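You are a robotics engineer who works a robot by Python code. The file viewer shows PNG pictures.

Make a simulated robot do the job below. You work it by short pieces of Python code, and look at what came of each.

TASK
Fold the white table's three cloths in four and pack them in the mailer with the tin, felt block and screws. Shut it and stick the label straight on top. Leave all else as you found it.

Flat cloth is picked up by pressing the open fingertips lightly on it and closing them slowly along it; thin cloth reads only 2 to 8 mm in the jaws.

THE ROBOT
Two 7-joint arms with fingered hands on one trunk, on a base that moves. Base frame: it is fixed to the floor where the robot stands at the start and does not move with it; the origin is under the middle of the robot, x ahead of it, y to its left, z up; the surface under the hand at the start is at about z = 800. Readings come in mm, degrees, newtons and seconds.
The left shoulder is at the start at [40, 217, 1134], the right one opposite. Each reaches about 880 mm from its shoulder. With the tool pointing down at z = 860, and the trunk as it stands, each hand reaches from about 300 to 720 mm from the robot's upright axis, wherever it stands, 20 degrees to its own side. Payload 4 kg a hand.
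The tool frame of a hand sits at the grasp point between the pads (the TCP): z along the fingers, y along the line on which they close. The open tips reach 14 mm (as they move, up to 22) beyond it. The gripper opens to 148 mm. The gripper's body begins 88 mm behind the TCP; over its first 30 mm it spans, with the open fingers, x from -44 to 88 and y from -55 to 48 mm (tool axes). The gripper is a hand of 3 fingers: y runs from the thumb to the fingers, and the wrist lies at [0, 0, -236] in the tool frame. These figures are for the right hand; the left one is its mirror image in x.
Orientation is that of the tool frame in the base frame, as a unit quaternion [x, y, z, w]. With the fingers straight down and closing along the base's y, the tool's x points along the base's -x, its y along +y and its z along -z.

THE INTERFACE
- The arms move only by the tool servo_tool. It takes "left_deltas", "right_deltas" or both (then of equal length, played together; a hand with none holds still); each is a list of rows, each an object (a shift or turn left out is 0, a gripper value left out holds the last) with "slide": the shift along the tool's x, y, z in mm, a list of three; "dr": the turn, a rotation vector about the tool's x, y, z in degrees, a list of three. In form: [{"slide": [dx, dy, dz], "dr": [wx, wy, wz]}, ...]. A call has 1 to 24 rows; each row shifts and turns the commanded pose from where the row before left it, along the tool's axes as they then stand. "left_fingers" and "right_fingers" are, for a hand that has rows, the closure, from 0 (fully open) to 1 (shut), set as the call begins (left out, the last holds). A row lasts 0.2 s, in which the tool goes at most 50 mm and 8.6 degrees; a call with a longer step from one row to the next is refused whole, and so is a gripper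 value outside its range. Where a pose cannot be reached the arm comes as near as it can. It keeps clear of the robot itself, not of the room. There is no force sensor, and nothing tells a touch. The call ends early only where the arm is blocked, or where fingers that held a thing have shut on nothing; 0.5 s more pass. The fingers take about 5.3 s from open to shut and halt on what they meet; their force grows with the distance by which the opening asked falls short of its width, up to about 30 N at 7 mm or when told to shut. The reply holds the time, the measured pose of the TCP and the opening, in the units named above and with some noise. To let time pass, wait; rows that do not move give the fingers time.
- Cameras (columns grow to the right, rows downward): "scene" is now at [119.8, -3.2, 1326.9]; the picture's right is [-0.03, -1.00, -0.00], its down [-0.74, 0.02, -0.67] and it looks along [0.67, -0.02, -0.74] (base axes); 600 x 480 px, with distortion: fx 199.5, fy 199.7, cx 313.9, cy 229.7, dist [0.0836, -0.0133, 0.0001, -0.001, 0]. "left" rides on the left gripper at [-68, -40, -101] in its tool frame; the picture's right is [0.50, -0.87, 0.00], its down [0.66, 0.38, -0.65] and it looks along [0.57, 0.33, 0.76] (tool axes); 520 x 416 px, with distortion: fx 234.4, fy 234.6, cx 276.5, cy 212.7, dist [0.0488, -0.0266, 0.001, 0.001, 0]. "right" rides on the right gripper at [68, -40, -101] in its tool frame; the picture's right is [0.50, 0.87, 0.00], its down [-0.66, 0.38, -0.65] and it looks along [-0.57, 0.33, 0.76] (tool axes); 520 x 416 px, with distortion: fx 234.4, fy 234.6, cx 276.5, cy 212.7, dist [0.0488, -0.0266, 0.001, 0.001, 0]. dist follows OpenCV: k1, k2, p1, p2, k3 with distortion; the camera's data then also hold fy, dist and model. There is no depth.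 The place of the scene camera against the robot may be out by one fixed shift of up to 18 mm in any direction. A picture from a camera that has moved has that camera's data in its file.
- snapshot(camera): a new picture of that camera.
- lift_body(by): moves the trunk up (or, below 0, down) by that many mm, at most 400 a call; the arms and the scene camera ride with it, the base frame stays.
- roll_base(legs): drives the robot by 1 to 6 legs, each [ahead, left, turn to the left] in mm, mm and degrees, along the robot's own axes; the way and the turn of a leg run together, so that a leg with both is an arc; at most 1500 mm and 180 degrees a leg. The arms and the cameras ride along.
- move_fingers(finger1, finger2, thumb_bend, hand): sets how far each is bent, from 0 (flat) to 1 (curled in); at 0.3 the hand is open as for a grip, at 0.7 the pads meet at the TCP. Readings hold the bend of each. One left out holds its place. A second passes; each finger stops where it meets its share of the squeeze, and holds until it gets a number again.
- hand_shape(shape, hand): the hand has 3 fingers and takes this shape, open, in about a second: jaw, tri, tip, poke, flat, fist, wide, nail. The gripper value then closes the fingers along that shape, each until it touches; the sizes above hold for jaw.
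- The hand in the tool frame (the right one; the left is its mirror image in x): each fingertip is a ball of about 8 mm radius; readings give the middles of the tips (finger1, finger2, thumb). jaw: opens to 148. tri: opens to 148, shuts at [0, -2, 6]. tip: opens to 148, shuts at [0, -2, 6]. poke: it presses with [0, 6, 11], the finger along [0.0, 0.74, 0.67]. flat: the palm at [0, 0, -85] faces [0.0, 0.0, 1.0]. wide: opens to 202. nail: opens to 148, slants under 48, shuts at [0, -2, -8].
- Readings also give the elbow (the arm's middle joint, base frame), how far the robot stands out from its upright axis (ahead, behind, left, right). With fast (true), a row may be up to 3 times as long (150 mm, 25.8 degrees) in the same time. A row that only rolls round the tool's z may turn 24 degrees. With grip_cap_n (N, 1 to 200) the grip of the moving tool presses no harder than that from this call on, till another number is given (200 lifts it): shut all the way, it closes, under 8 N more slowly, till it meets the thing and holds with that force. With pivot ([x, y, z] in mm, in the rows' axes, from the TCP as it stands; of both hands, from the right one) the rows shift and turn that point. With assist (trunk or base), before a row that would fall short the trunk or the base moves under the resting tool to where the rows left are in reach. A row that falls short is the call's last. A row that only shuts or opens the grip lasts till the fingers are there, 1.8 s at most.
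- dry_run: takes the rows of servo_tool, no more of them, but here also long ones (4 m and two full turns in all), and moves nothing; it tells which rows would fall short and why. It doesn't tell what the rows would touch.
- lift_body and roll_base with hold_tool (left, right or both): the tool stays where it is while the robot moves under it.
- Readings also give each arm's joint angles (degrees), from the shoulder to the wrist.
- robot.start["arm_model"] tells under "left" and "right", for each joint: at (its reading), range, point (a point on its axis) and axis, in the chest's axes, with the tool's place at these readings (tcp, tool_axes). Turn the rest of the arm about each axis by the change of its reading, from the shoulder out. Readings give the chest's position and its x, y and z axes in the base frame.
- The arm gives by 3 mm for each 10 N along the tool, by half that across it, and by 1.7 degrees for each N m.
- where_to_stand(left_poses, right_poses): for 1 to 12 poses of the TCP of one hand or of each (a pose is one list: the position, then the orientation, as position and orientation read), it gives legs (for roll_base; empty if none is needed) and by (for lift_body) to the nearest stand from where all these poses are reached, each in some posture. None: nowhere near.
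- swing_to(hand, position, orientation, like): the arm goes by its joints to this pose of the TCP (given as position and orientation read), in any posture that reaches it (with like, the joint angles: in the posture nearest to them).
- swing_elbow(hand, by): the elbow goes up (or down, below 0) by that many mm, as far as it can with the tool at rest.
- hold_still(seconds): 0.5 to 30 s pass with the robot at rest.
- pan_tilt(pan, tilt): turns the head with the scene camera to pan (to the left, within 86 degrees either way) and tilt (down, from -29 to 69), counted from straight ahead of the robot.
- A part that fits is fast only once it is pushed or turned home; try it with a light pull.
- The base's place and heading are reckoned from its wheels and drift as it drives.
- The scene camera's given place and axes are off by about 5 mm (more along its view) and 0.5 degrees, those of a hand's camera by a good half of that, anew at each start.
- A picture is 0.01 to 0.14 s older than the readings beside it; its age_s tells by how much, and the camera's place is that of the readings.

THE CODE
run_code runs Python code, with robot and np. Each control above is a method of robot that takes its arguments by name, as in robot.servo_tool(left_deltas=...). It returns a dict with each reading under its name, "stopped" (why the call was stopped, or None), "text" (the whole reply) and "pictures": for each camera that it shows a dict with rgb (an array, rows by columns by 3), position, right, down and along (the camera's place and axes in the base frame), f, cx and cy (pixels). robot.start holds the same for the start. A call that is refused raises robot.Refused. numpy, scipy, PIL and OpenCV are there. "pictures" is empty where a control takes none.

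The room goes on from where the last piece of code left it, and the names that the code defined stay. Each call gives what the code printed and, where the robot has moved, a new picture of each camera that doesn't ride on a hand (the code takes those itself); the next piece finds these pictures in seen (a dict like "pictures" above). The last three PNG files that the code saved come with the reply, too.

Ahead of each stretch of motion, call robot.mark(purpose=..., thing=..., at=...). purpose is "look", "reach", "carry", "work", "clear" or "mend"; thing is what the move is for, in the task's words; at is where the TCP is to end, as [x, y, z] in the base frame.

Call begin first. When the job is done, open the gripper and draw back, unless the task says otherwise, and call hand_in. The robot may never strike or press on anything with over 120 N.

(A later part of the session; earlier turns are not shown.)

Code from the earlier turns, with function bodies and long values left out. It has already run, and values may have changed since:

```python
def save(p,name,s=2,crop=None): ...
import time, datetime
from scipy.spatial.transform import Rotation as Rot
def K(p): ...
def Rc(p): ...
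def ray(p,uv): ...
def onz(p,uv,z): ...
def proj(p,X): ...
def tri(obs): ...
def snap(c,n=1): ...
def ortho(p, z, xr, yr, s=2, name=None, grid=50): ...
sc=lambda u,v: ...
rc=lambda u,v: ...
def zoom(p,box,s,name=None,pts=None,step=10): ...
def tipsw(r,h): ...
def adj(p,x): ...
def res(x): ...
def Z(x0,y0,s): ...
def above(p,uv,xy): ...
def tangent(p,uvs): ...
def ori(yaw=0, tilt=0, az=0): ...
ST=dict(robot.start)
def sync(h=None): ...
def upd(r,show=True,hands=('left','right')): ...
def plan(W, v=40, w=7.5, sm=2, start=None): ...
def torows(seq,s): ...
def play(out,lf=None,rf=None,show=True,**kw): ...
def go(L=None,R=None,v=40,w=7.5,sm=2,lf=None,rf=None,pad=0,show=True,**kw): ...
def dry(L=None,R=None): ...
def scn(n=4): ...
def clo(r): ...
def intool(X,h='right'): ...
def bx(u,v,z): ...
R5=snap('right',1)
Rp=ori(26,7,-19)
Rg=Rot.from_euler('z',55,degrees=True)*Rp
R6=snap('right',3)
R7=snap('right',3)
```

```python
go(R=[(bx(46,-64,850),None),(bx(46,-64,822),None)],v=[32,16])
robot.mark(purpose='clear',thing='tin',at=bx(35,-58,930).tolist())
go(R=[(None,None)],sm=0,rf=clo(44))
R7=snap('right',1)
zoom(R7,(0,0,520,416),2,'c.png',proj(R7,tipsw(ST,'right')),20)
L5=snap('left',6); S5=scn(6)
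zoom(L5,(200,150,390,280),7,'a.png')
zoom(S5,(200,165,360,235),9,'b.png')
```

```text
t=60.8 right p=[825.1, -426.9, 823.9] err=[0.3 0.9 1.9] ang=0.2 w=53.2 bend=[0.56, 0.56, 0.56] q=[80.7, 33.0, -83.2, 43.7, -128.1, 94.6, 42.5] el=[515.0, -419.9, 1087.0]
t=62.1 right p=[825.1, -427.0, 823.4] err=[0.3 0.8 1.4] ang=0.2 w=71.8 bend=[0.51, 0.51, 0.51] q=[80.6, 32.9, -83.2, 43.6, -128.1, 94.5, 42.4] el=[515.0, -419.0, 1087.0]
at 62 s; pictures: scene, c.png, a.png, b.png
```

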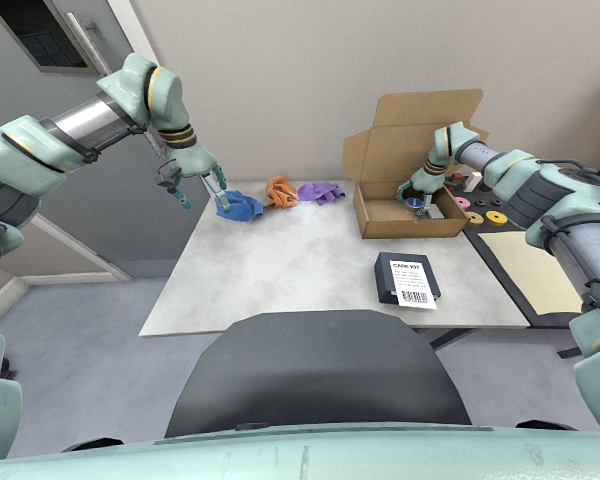

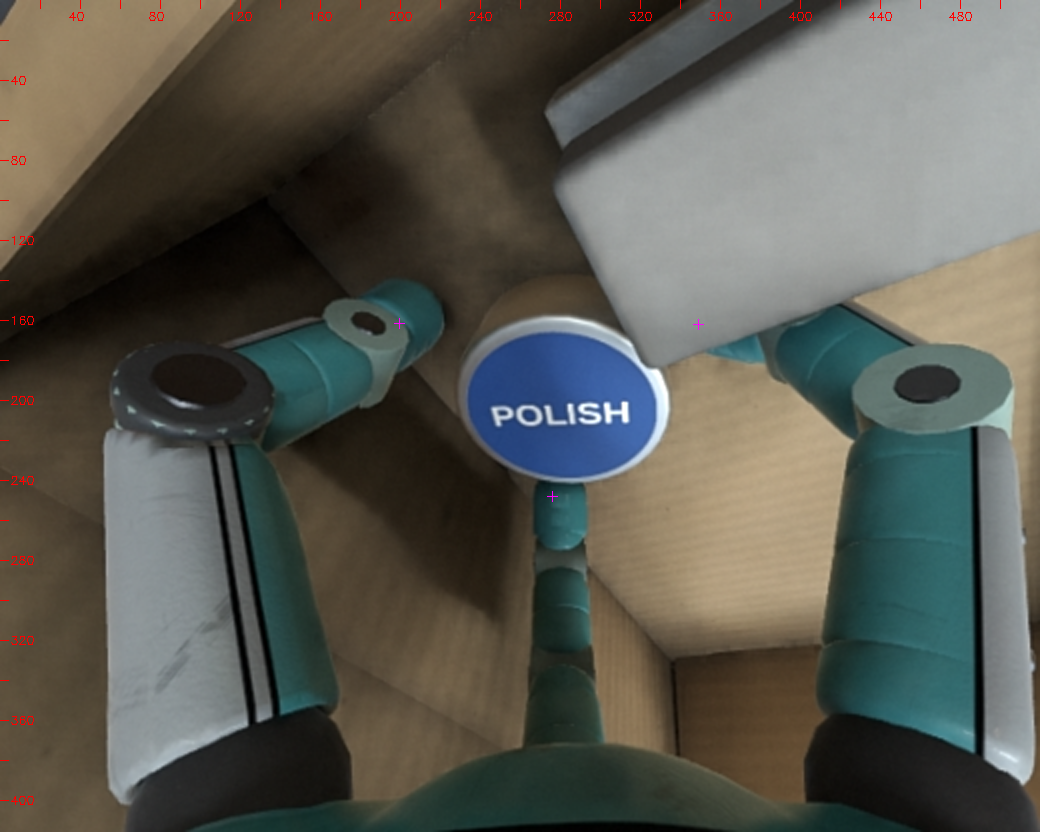

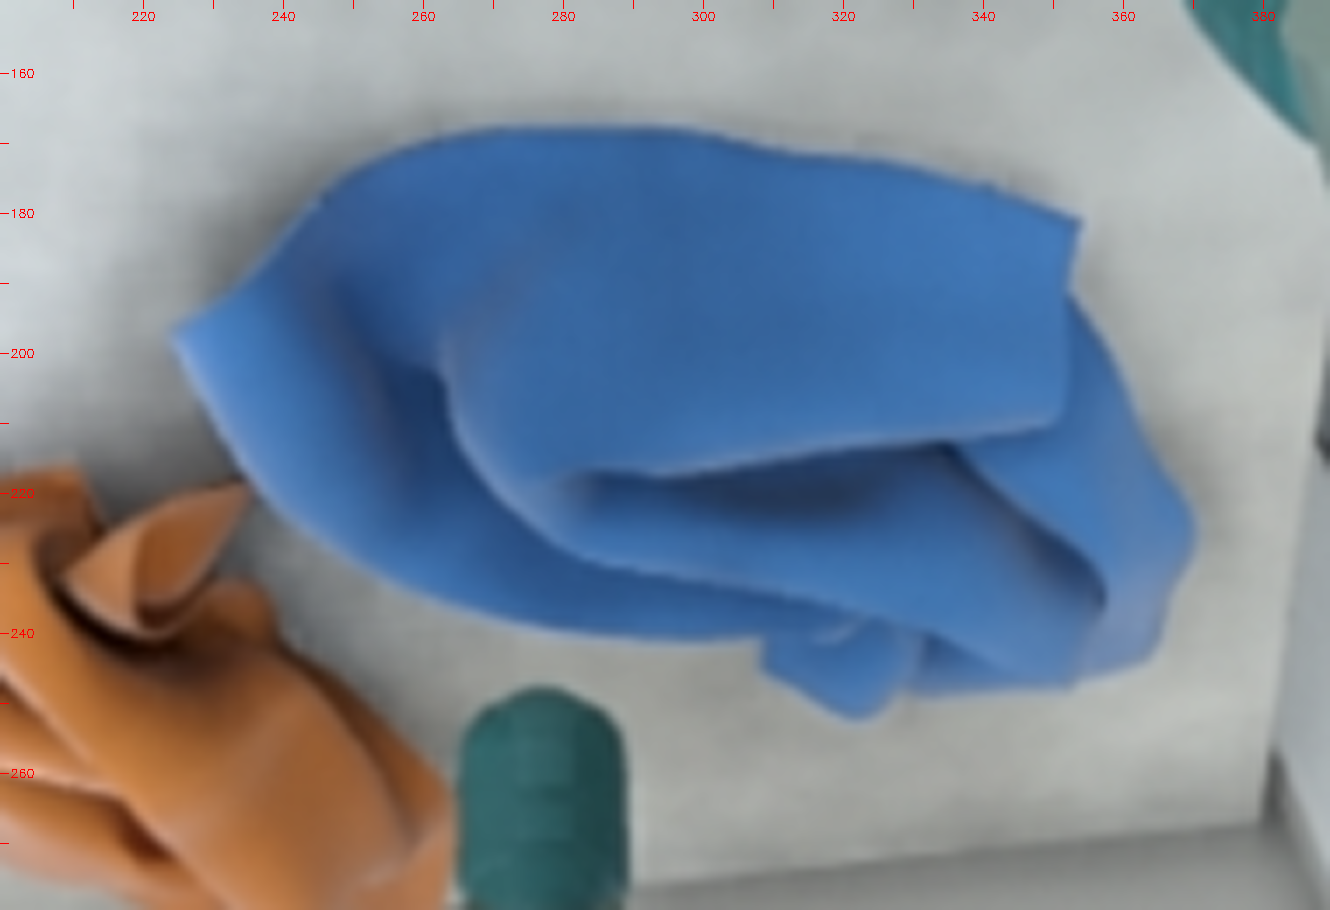

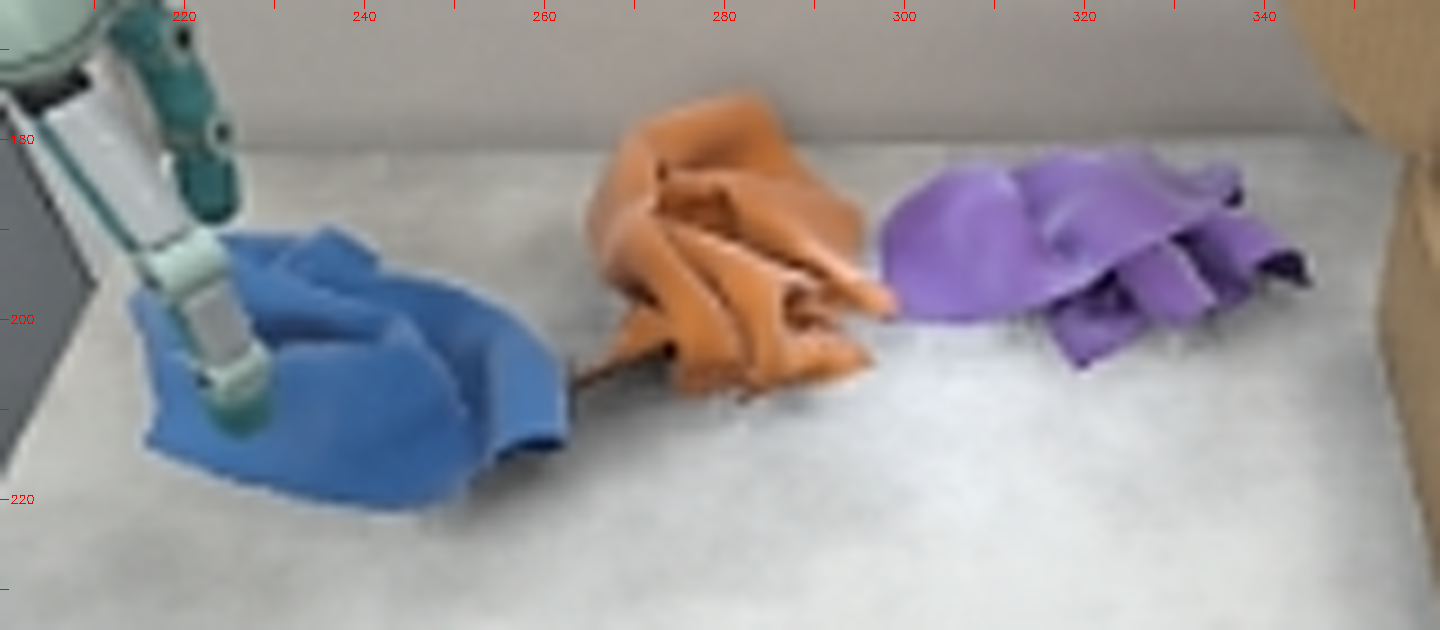

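```python
la=Z(200,150,7); sb=Z(200,165,9)
print('corner',tri([(L5,la(1082,218)),(S5,sb(144,443))]), onz(L5,[la(1082,218)],803), onz(S5,[sb(144,443)],803))
print('tube',tri([(L5,la(172,328)),(S5,sb(566,436))]))
print('ridge',tri([(L5,la(555,473)),(S5,sb(385,343))]))
print('far',tri([(L5,la(860,718)),(S5,sb(328,228))]))
print('edge',onz(L5,[la(1082,218),la(900,162),la(700,130),la(500,128),la(350,175),la(1070,290),la(1060,425)],805))
ortho(L5,808,(750,1070),(-50,370),3,'a.png',25)
dry(L=[([850,265,860],ori(195,12,5)),([850,265,816],ori(195,12,5))]);
```

```text
corner (array([867.3, 299.8, 796.6]), [[-0.6, 0.9], [-0.3, 0.3]]) [[861.3 299.4 803. ]] [[861.7 295.3 803. ]]
tube (array([834.5, 126.2, 815.5]), [[-0.3, 1.3], [-0.2, 0.5]])
ridge (array([868.4, 193.7, 840.1]), [[-0.2, 1.3], [-0.1, 0.5]])
far (array([981.6, 238.9, 815.3]), [[0.0, 0.1], [-0.0, 0.1]])
edge [[859.8 298.9 805. ]
 [838.8 267.5 805. ]
 [822.6 233.4 805. ]
 [812.8 198.4 805. ]
 [815.1 168.8 805. ]
 [876.1 295.9 805. ]
 [910.6 291.9 805. ]]
every row is in reach
left fingertips at the last pose, as now bent (base frame): [[810.0, 223.0, 802.0], [908.0, 250.0, 823.0], [836.0, 324.0, 809.0]]
at 62 s; pictures: scene, a.png
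```

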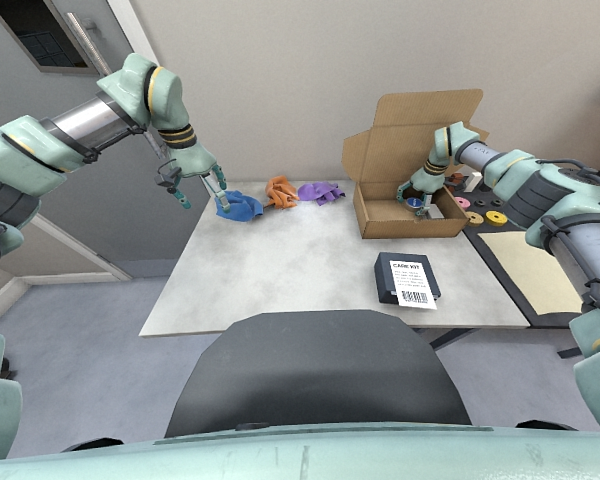

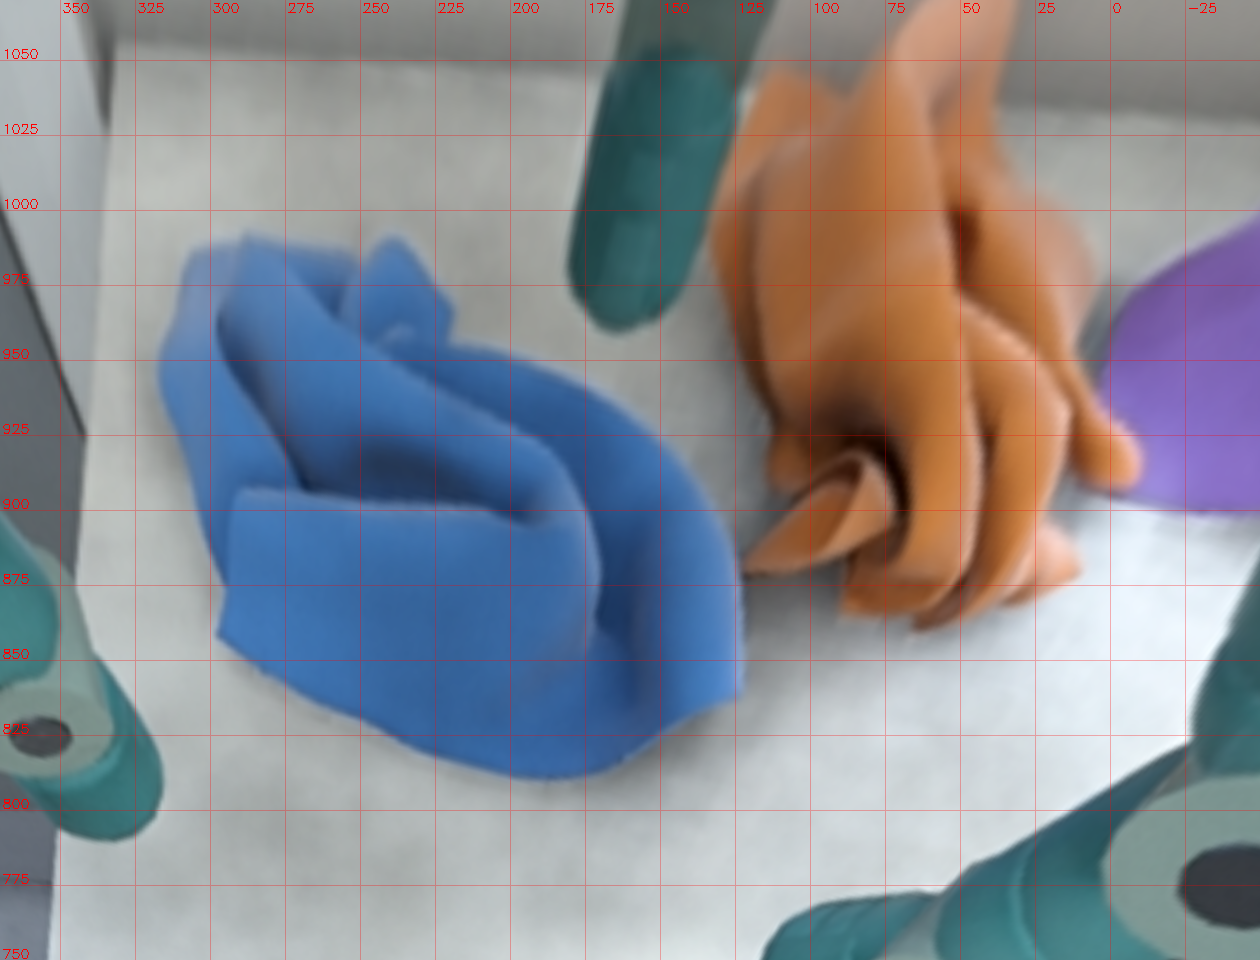

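```python
dry(L=[([868,266,870],ori(204,0,5)),([873,266,813],ori(204,0,5))])
go(R=[(bx(44,-62,880),None),(bx(30,-50,930),None)],v=38,sm=1,show=False)
robot.mark(purpose='reach',thing='blue cloth',at=[872,266,814])
go(L=[([800,245,930],ori(200,2,5)),([855,264,880],ori(204,4,5))],R=[([720,-250,950],ori(22,3,-10)),([660,-60,950],ori(20))],v=38,lf=clo(27),rf=clo(30))
L6=snap('left',4); R8=snap('right',4); S6=scn(4)
zoom(L6,(100,40,460,330),4,'a.png',None)
zoom(R8,(150,130,400,330),5,'b.png',None)
```

```text
every row is in reach
left fingertips at the last pose, as now bent (base frame): [[838.0, 218.0, 808.0], [933.0, 260.0, 808.0], [848.0, 321.0, 808.0]]
t=67.4 left p=[855.2, 265.0, 881.1] err=[0.2 1.  1.1] ang=0.3 w=38.1 bend=[0.6, 0.6, 0.6] q=[82.1, 32.2, -74.5, 55.1, -140.5, 112.0, 102.6] el=[571.0, 355.0, 1101.0]
t=67.4 right p=[658.4, -60.1, 951.5] err=[-1.6 -0.1  1.5] ang=0.3 w=44.8 bend=[0.58, 0.58, 0.58] q=[88.5, 15.7, -78.1, 96.8, -135.1, 126.7, 101.9] el=[562.0, -320.0, 1135.0]
at 67 s; pictures: scene, a.png, b.png
```

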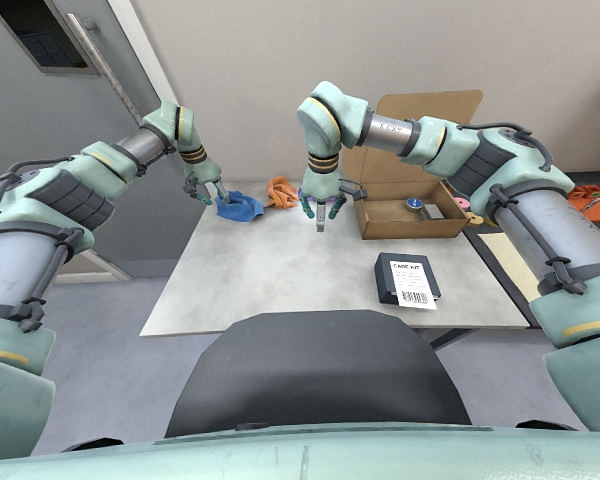

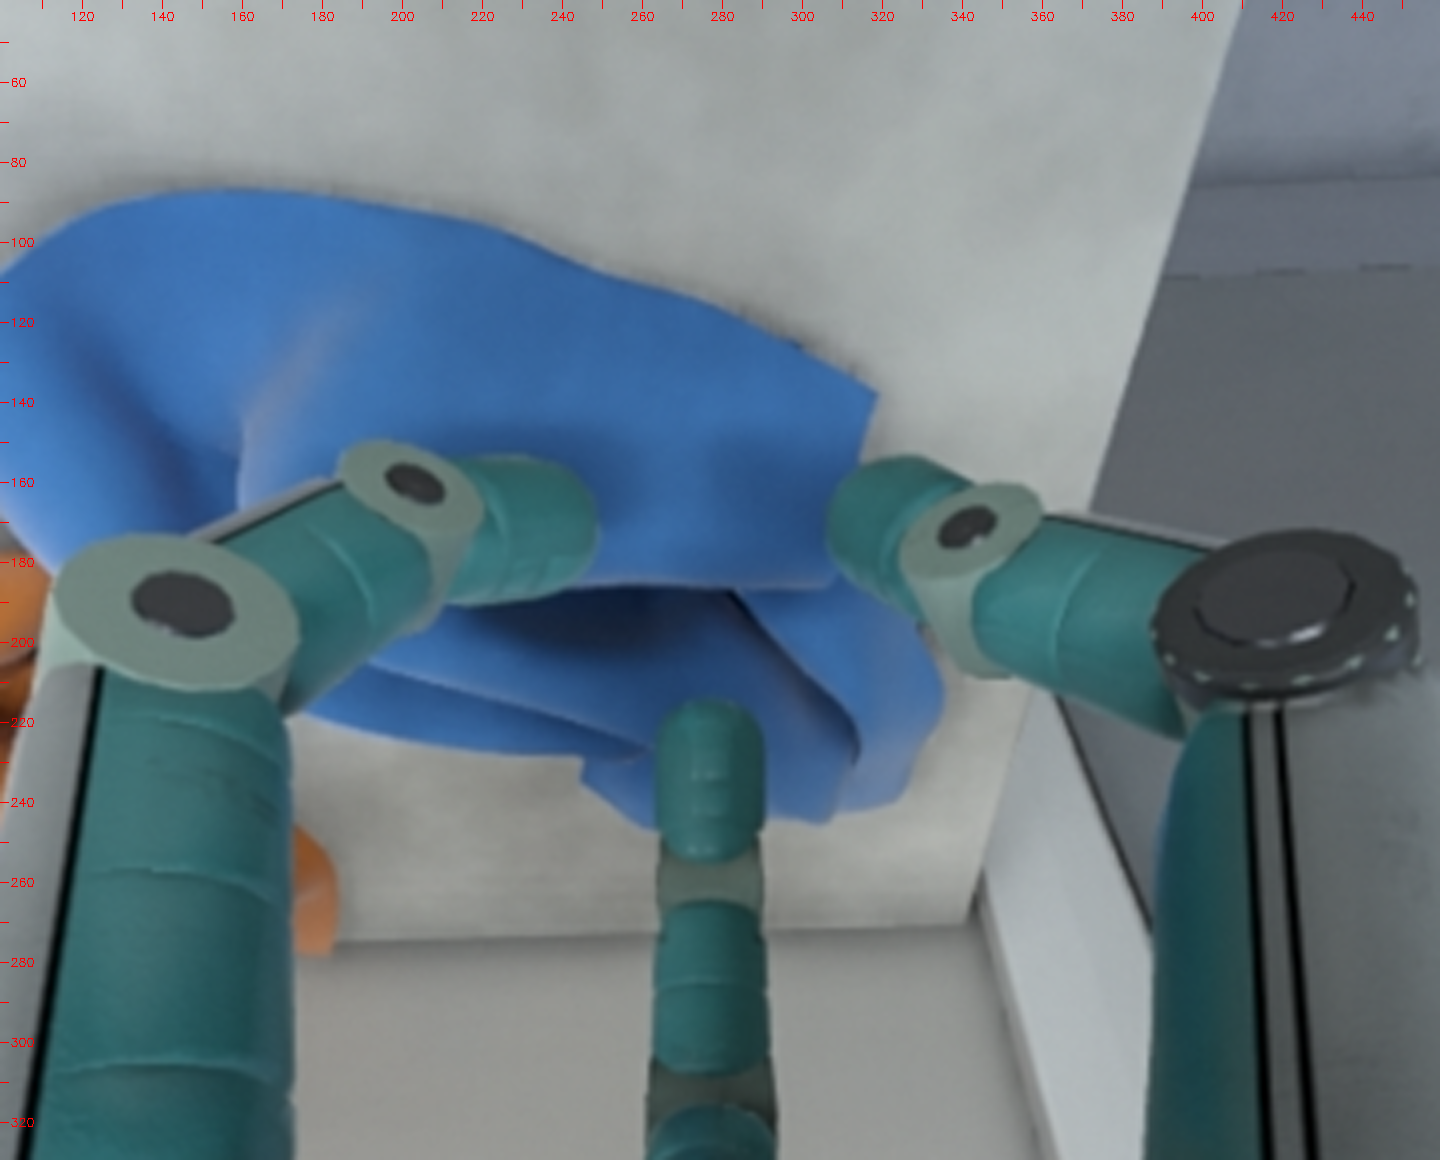

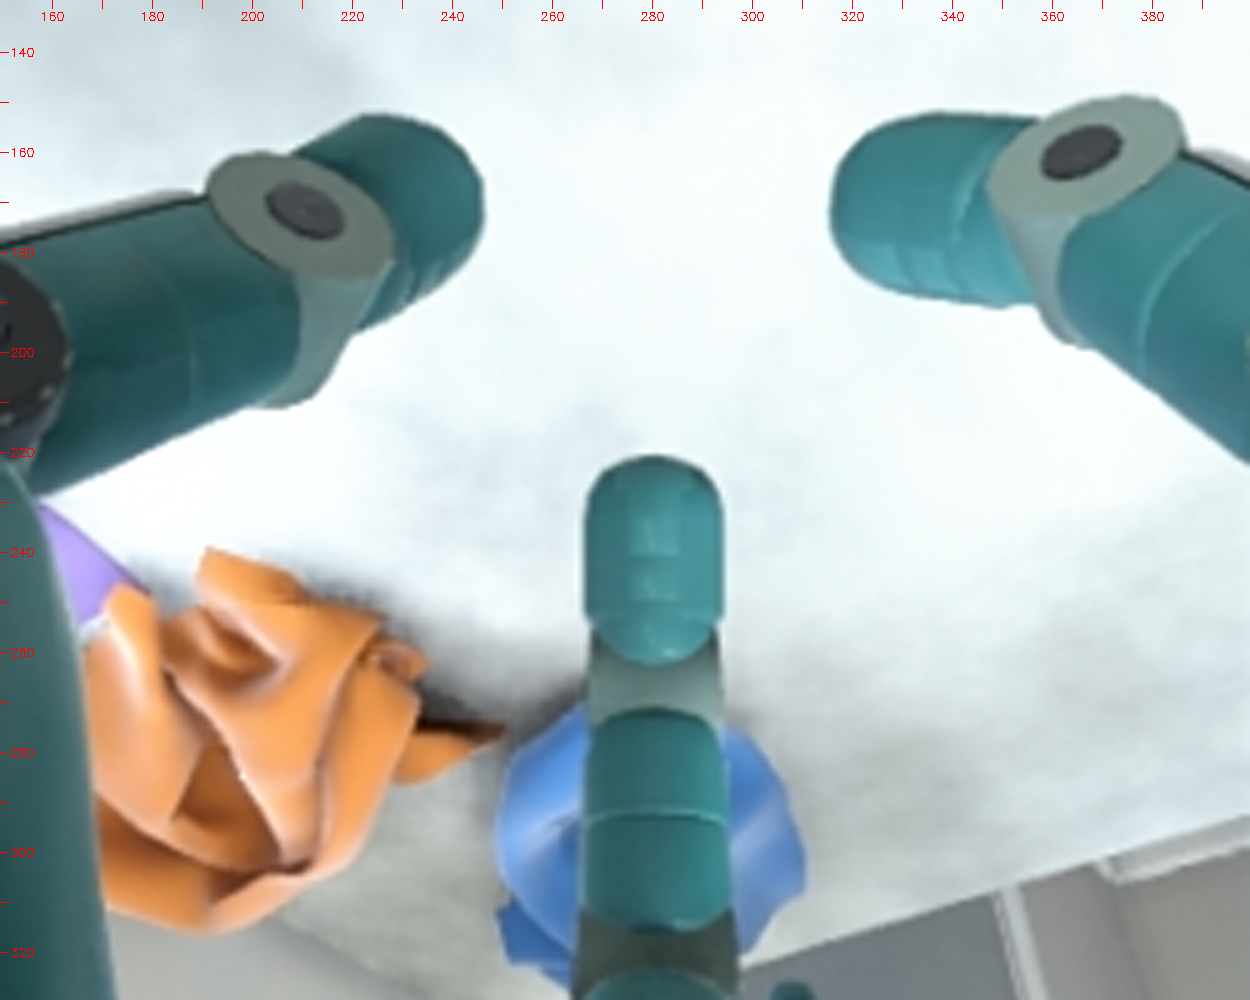

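```python
l6=Z(100,40,4)
print(tri([(L5,la(1082,218)),(L6,l6(878,393)),(S5,sb(144,443))]), onz(L6,[l6(878,393)],803))
print('fold end',tri([(L5,la(1058,425)),(L6,l6(832,584))]))
print('crotch',tri([(L5,la(945,445)),(L6,l6(728,592))]))
print('far',tri([(L5,la(760,660)),(L6,l6(581,783)),(S5,sb(382,268))]))
ortho(L6,804,(780,960),(160,340),5,'a.png',20)
zoom(S6,(195,175,275,235),14,'b.png')
```

```text
(array([866.2, 299.8, 797.3]), [[-0.5, 0.6], [-0.9, 1.0], [-0.4, 0.4]]) [[862.4 299.7 803. ]]
fold end (array([891.1, 287.9, 826.1]), [[0.1, -0.1], [-0.1, 0.1]])
crotch (array([891.4, 266.6, 825.3]), [[0.0, -0.1], [-0.1, 0.1]])
far (array([971.2, 218.1, 802.2]), [[-0.1, 0.5], [0.2, -2.1], [-0.0, -0.4]])
at 67 s; pictures: a.png, b.png
```

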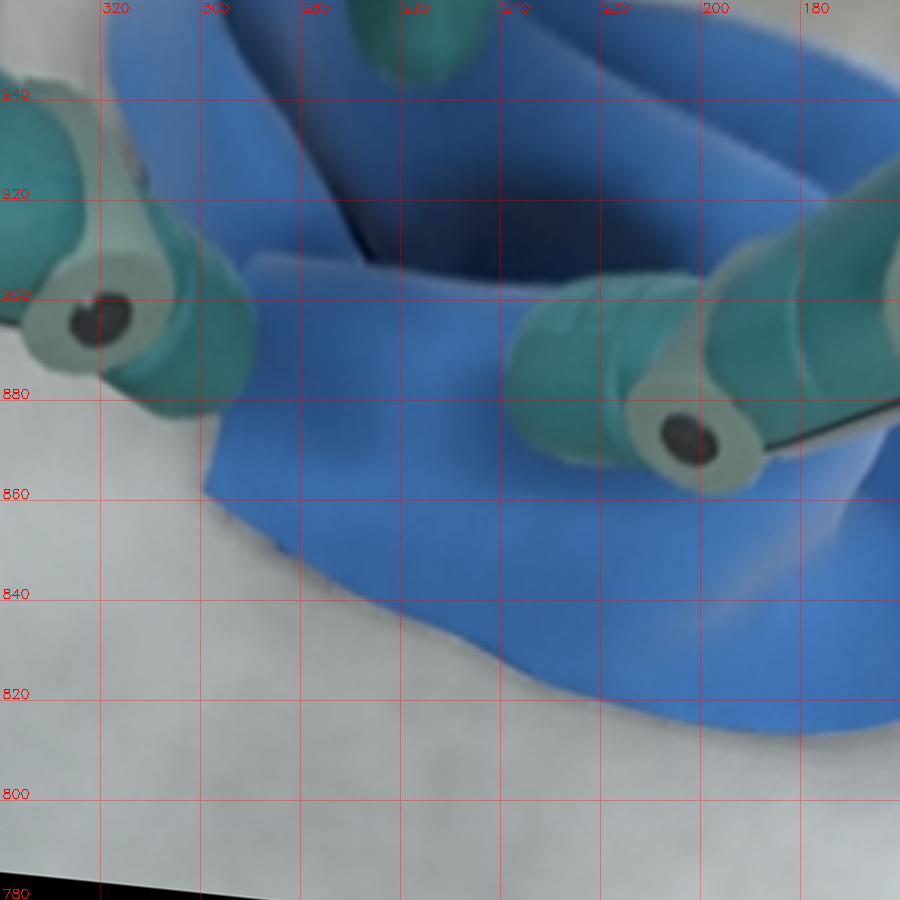

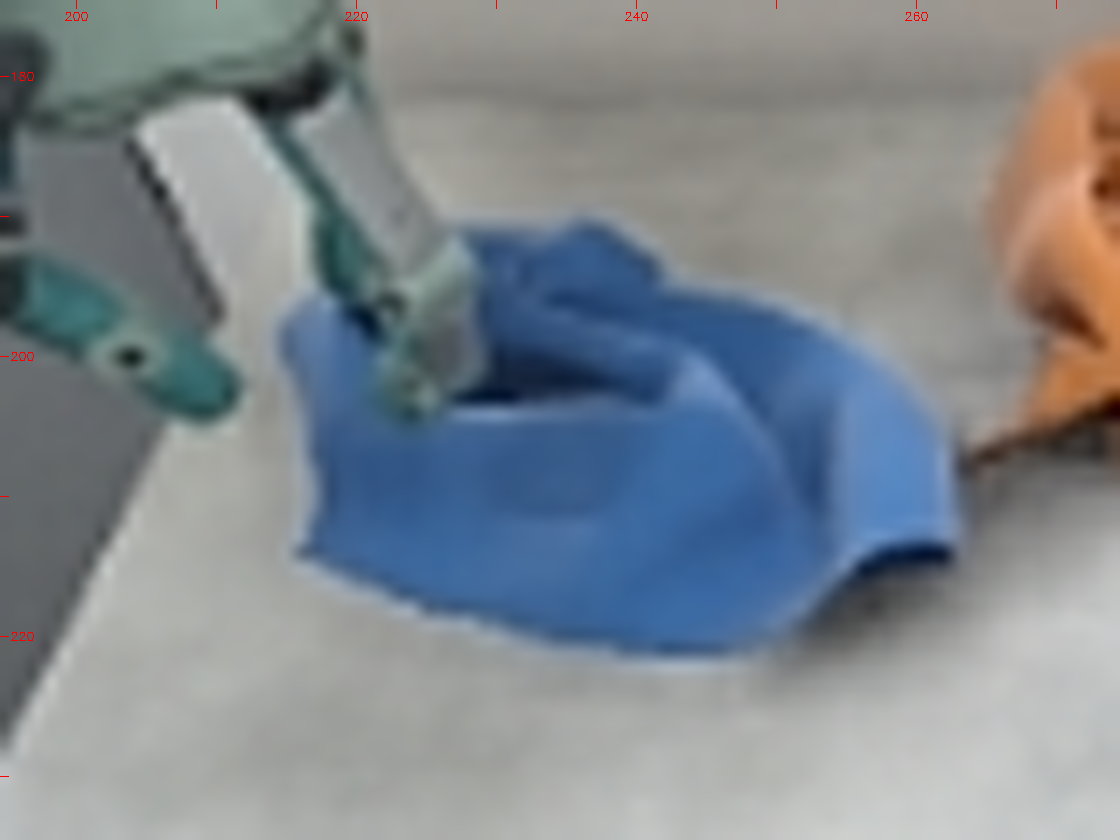

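```python
go(L=[([862,269,845],ori(204)),([862,269,813],None)],v=[25,14],lf=clo(22))
print(ST['left_fingertips'])
L7=snap('left',1); zoom(L7,(100,40,460,330),3,'a.png',None)
go(L=[(None,None)],sm=0,lf=1.0,grip_cap_n=20)
print(ST['left_fingertips'])
L8=snap('left',1); zoom(L8,(100,40,460,330),3,'b.png',None)
```

```text
t=68.9 left p=[863.6, 269.8, 816.4] err=[1.6 0.8 3.4] ang=0.4 w=28.3 bend=[0.63, 0.63, 0.63] q=[77.9, 25.6, -74.3, 38.5, -138.3, 105.6, 96.2] el=[582.0, 316.0, 1074.0]
[[-19.7, 10.9, 4.8], [19.1, 9.8, 4.7], [-0.4, -21.1, 5.9]]
t=70.6 left p=[862.9, 269.0, 817.8] err=[0.9 0.  4.8] ang=0.2 w=0.3 bend=[0.68, 0.69, 0.7] q=[78.3, 24.9, -74.5, 36.9, -138.2, 105.9, 95.2] el=[583.0, 312.0, 1076.0]
[[-8.5, 5.9, 7.4], [8.9, 6.0, 4.7], [-1.1, -7.8, 6.8]]
at 71 s; pictures: scene, a.png, b.png
```

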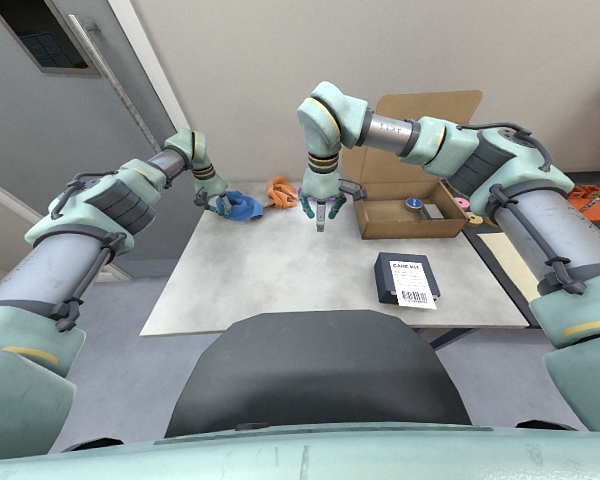

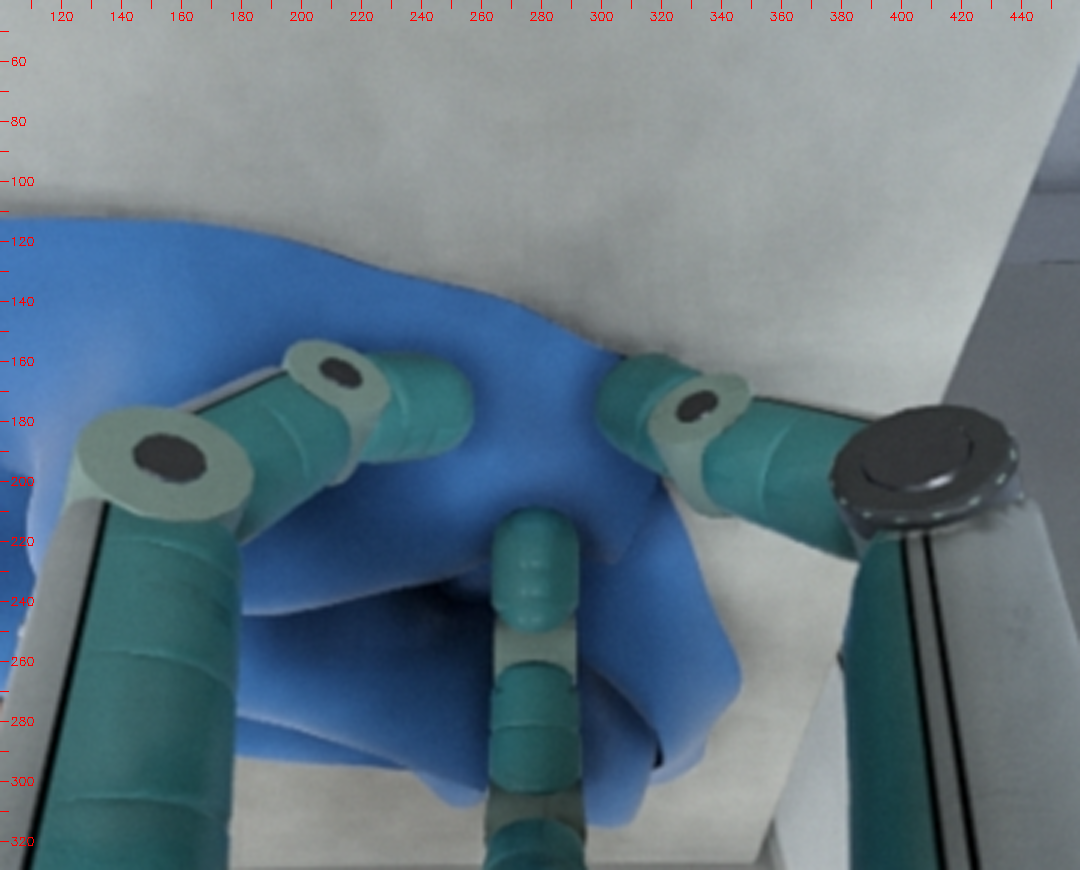

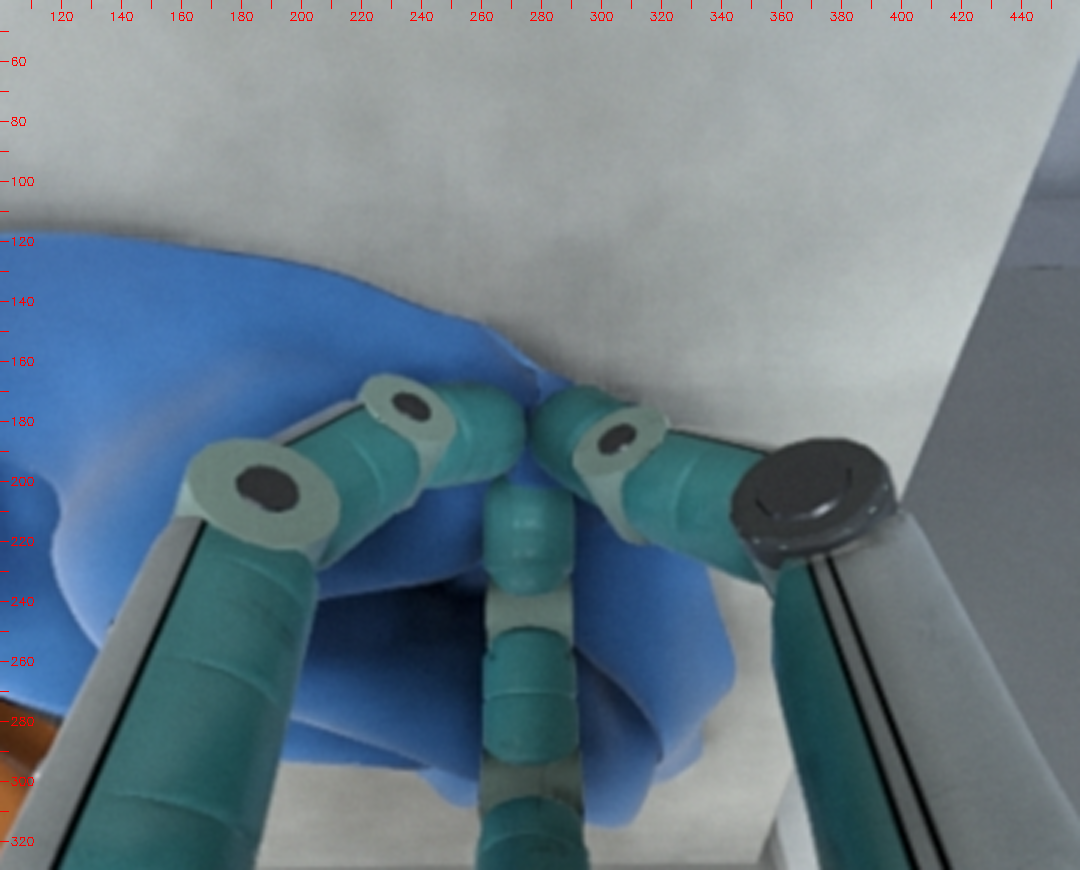

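```python
robot.mark(purpose='work',thing='blue cloth',at=[760,240,960])
go(L=[([855,267,860],None)],v=15)
print(ST['left_fingertips'])
L8=snap('left',1); zoom(L8,(100,40,460,330),3,'b.png',None)
S7=scn(3); zoom(S7,(180,155,280,235),12,'a.png')
```

```text
t=72.3 left p=[855.6, 268.5, 860.7] err=[0.6 1.5 0.7] ang=0.2 w=0.0 bend=[0.7, 0.7, 0.7] q=[81.9, 28.7, -76.4, 45.7, -138.4, 111.9, 97.3] el=[579.0, 334.0, 1098.0]
[[-8.5, 3.0, 6.3], [8.2, 5.2, 4.2], [-0.1, -7.4, 5.7]]
at 72 s; pictures: scene, b.png, a.png
```

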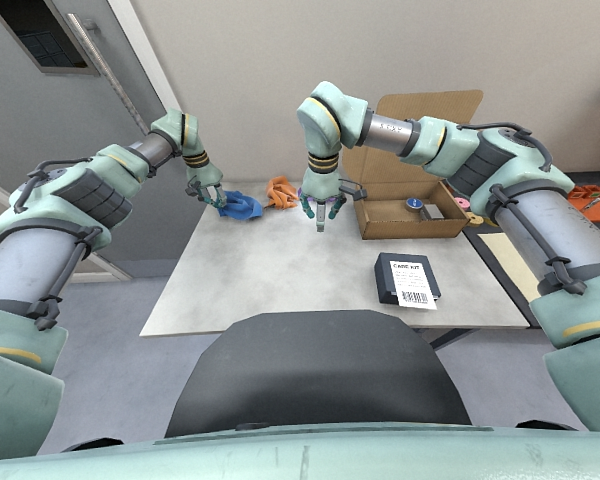

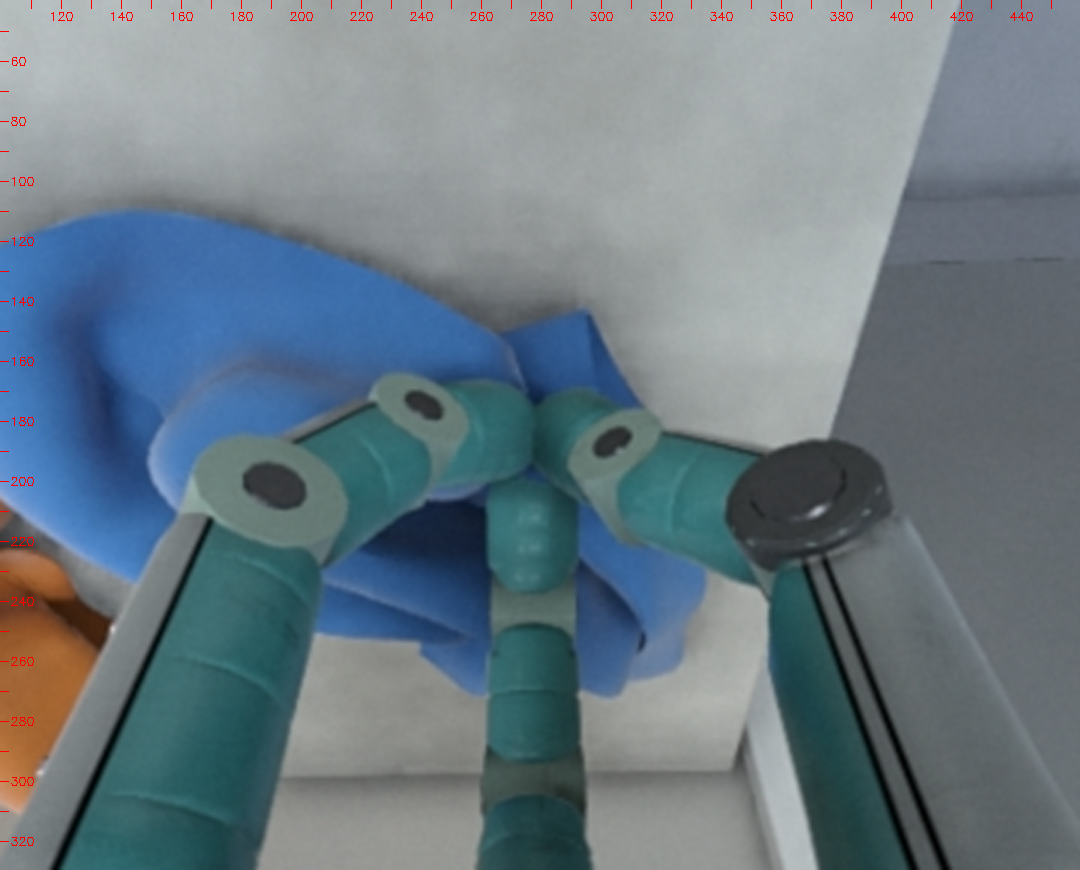

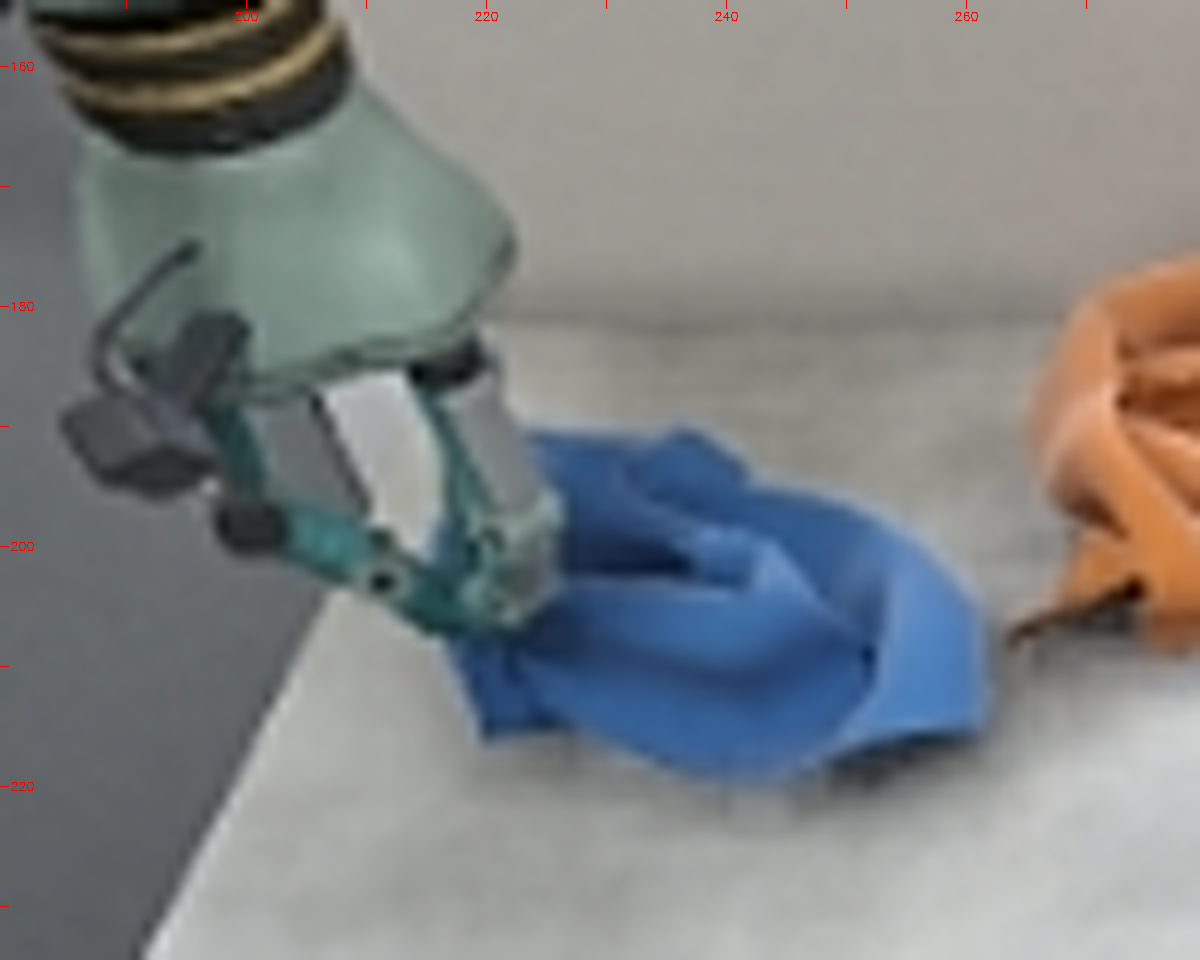

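```python
Wp=[([820,255,960],ori(202,5,0)),([700,200,1120],ori(195,28,-15))]
dry(L=Wp)
robot.mark(purpose='work',thing='blue cloth',at=[700,200,1120])
t0=time.time()
go(L=Wp,v=28,pad=2); print(time.time()-t0)
L8=snap('left',2); S7=scn(4); R8=snap('right',3)
zoom(L8,(0,0,520,416),2,'b.png',None,20);zoom(S7,(120,90,340,300),5,'a.png');zoom(R8,(0,0,520,416),2,'c.png',None,20)
```

```text
every row is in reach
left fingertips at the last pose, as now bent (base frame): [[696.0, 194.0, 1113.0], [709.0, 197.0, 1122.0], [701.0, 206.0, 1114.0]]
t=75.7 left p=[699.4, 200.5, 1121.0] err=[-0.6  0.5  1. ] ang=0.5 w=0.0 bend=[0.7, 0.7, 0.7] q=[98.2, 50.1, -60.9, 115.6, -139.7, 129.6, 125.8] el=[504.0, 453.0, 1189.0]
12.34234619140625
at 76 s; pictures: scene, b.png, a.png, c.png
```

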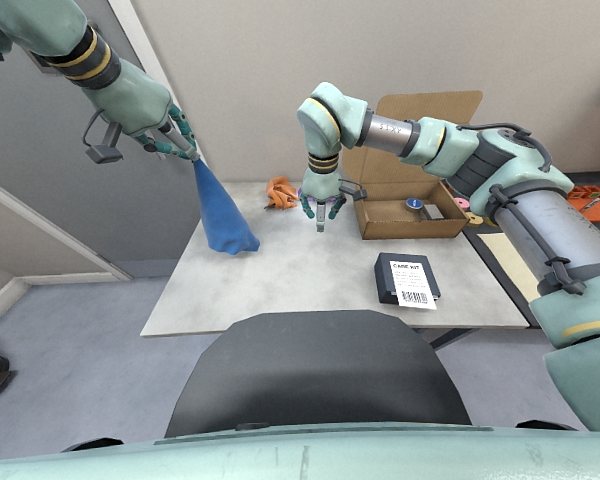

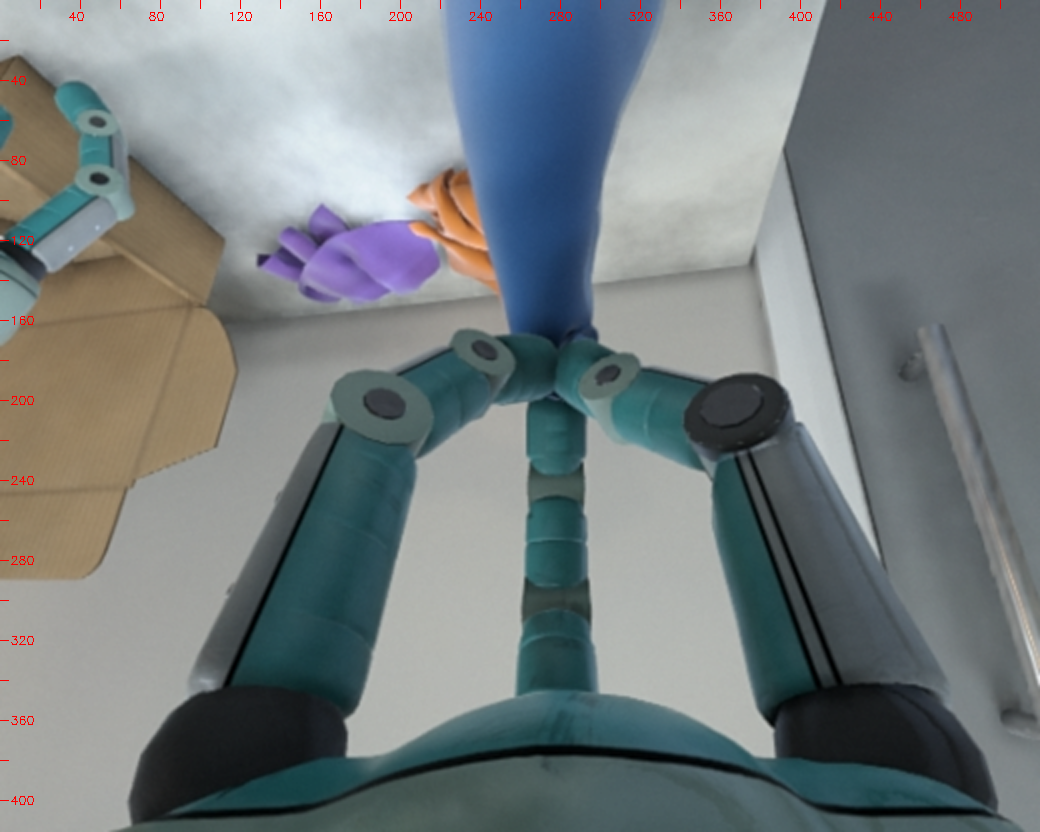

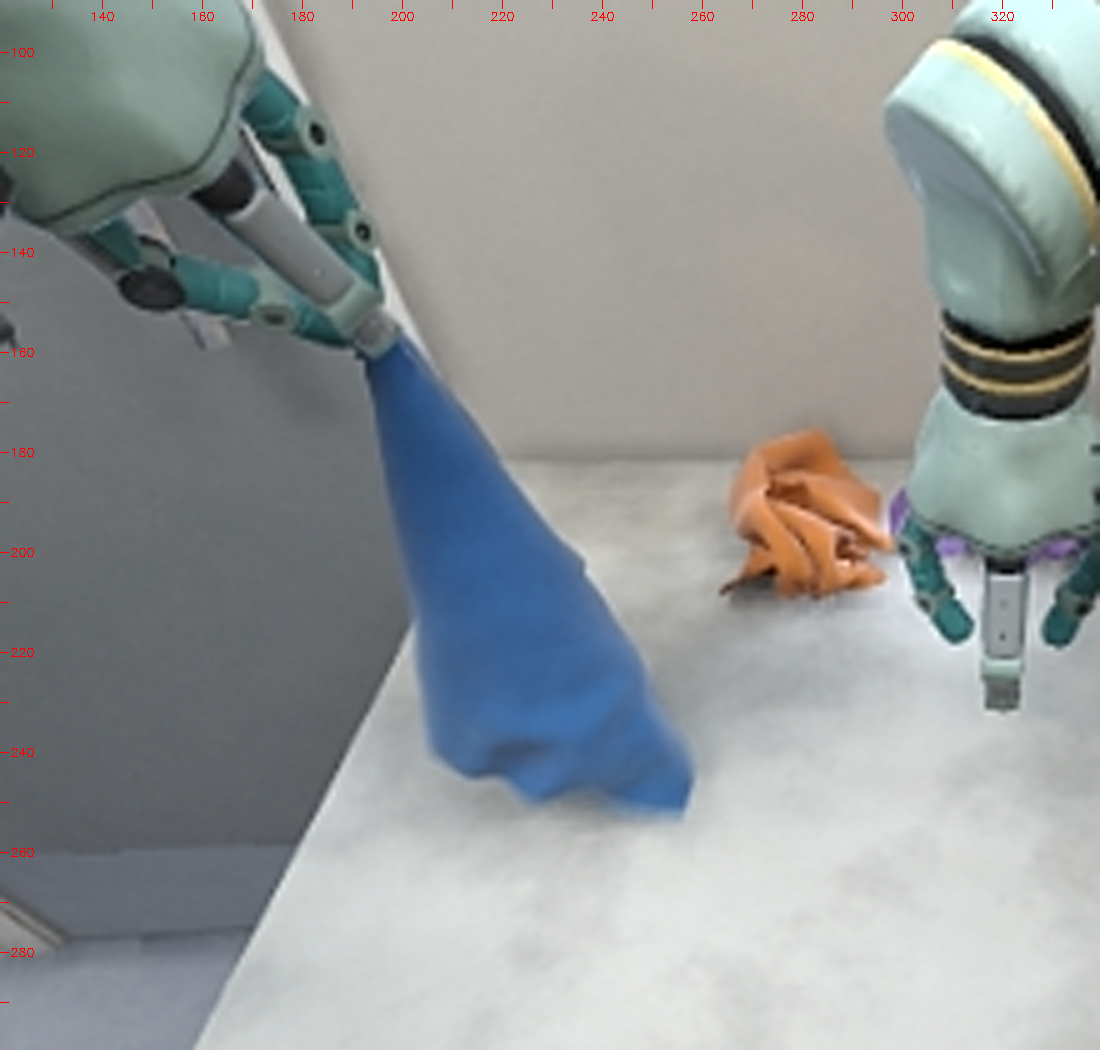

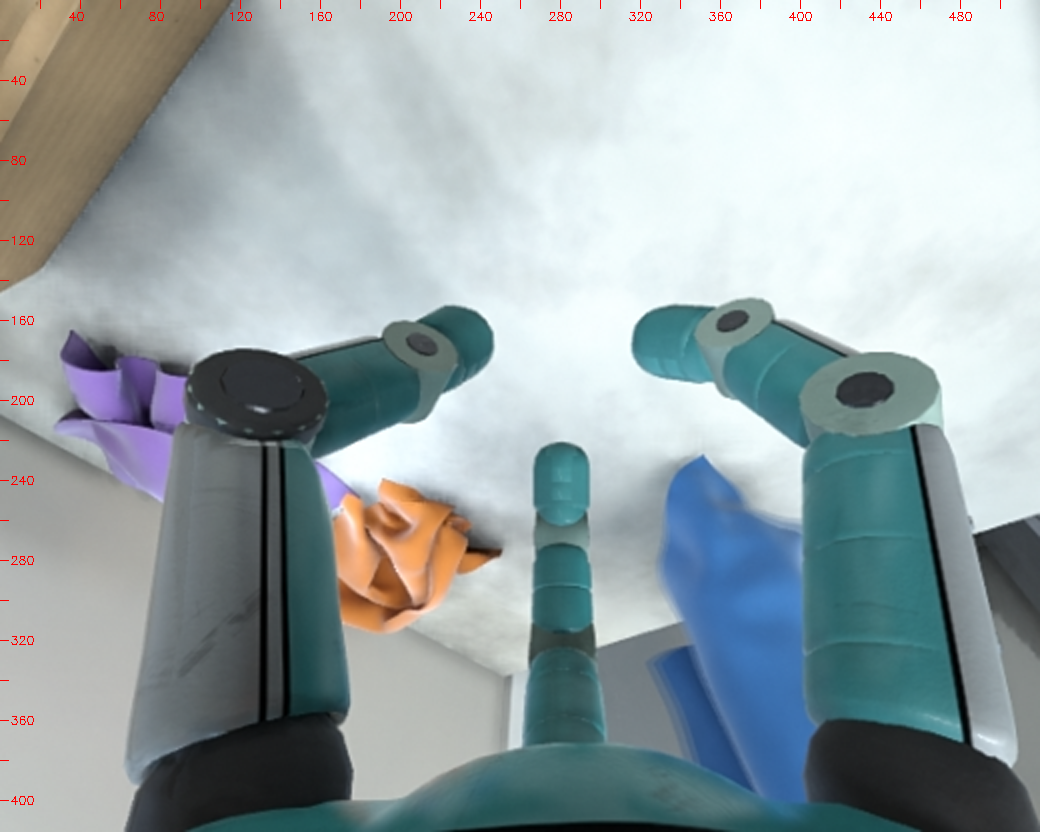

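```python
S7=scn(1); R8=snap('right',1)
zoom(S7,(160,130,290,280),7,'a.png');zoom(R8,(280,190,460,416),5,'c.png',None,10)
```

```text
at 79 s; pictures: a.png, c.png
```

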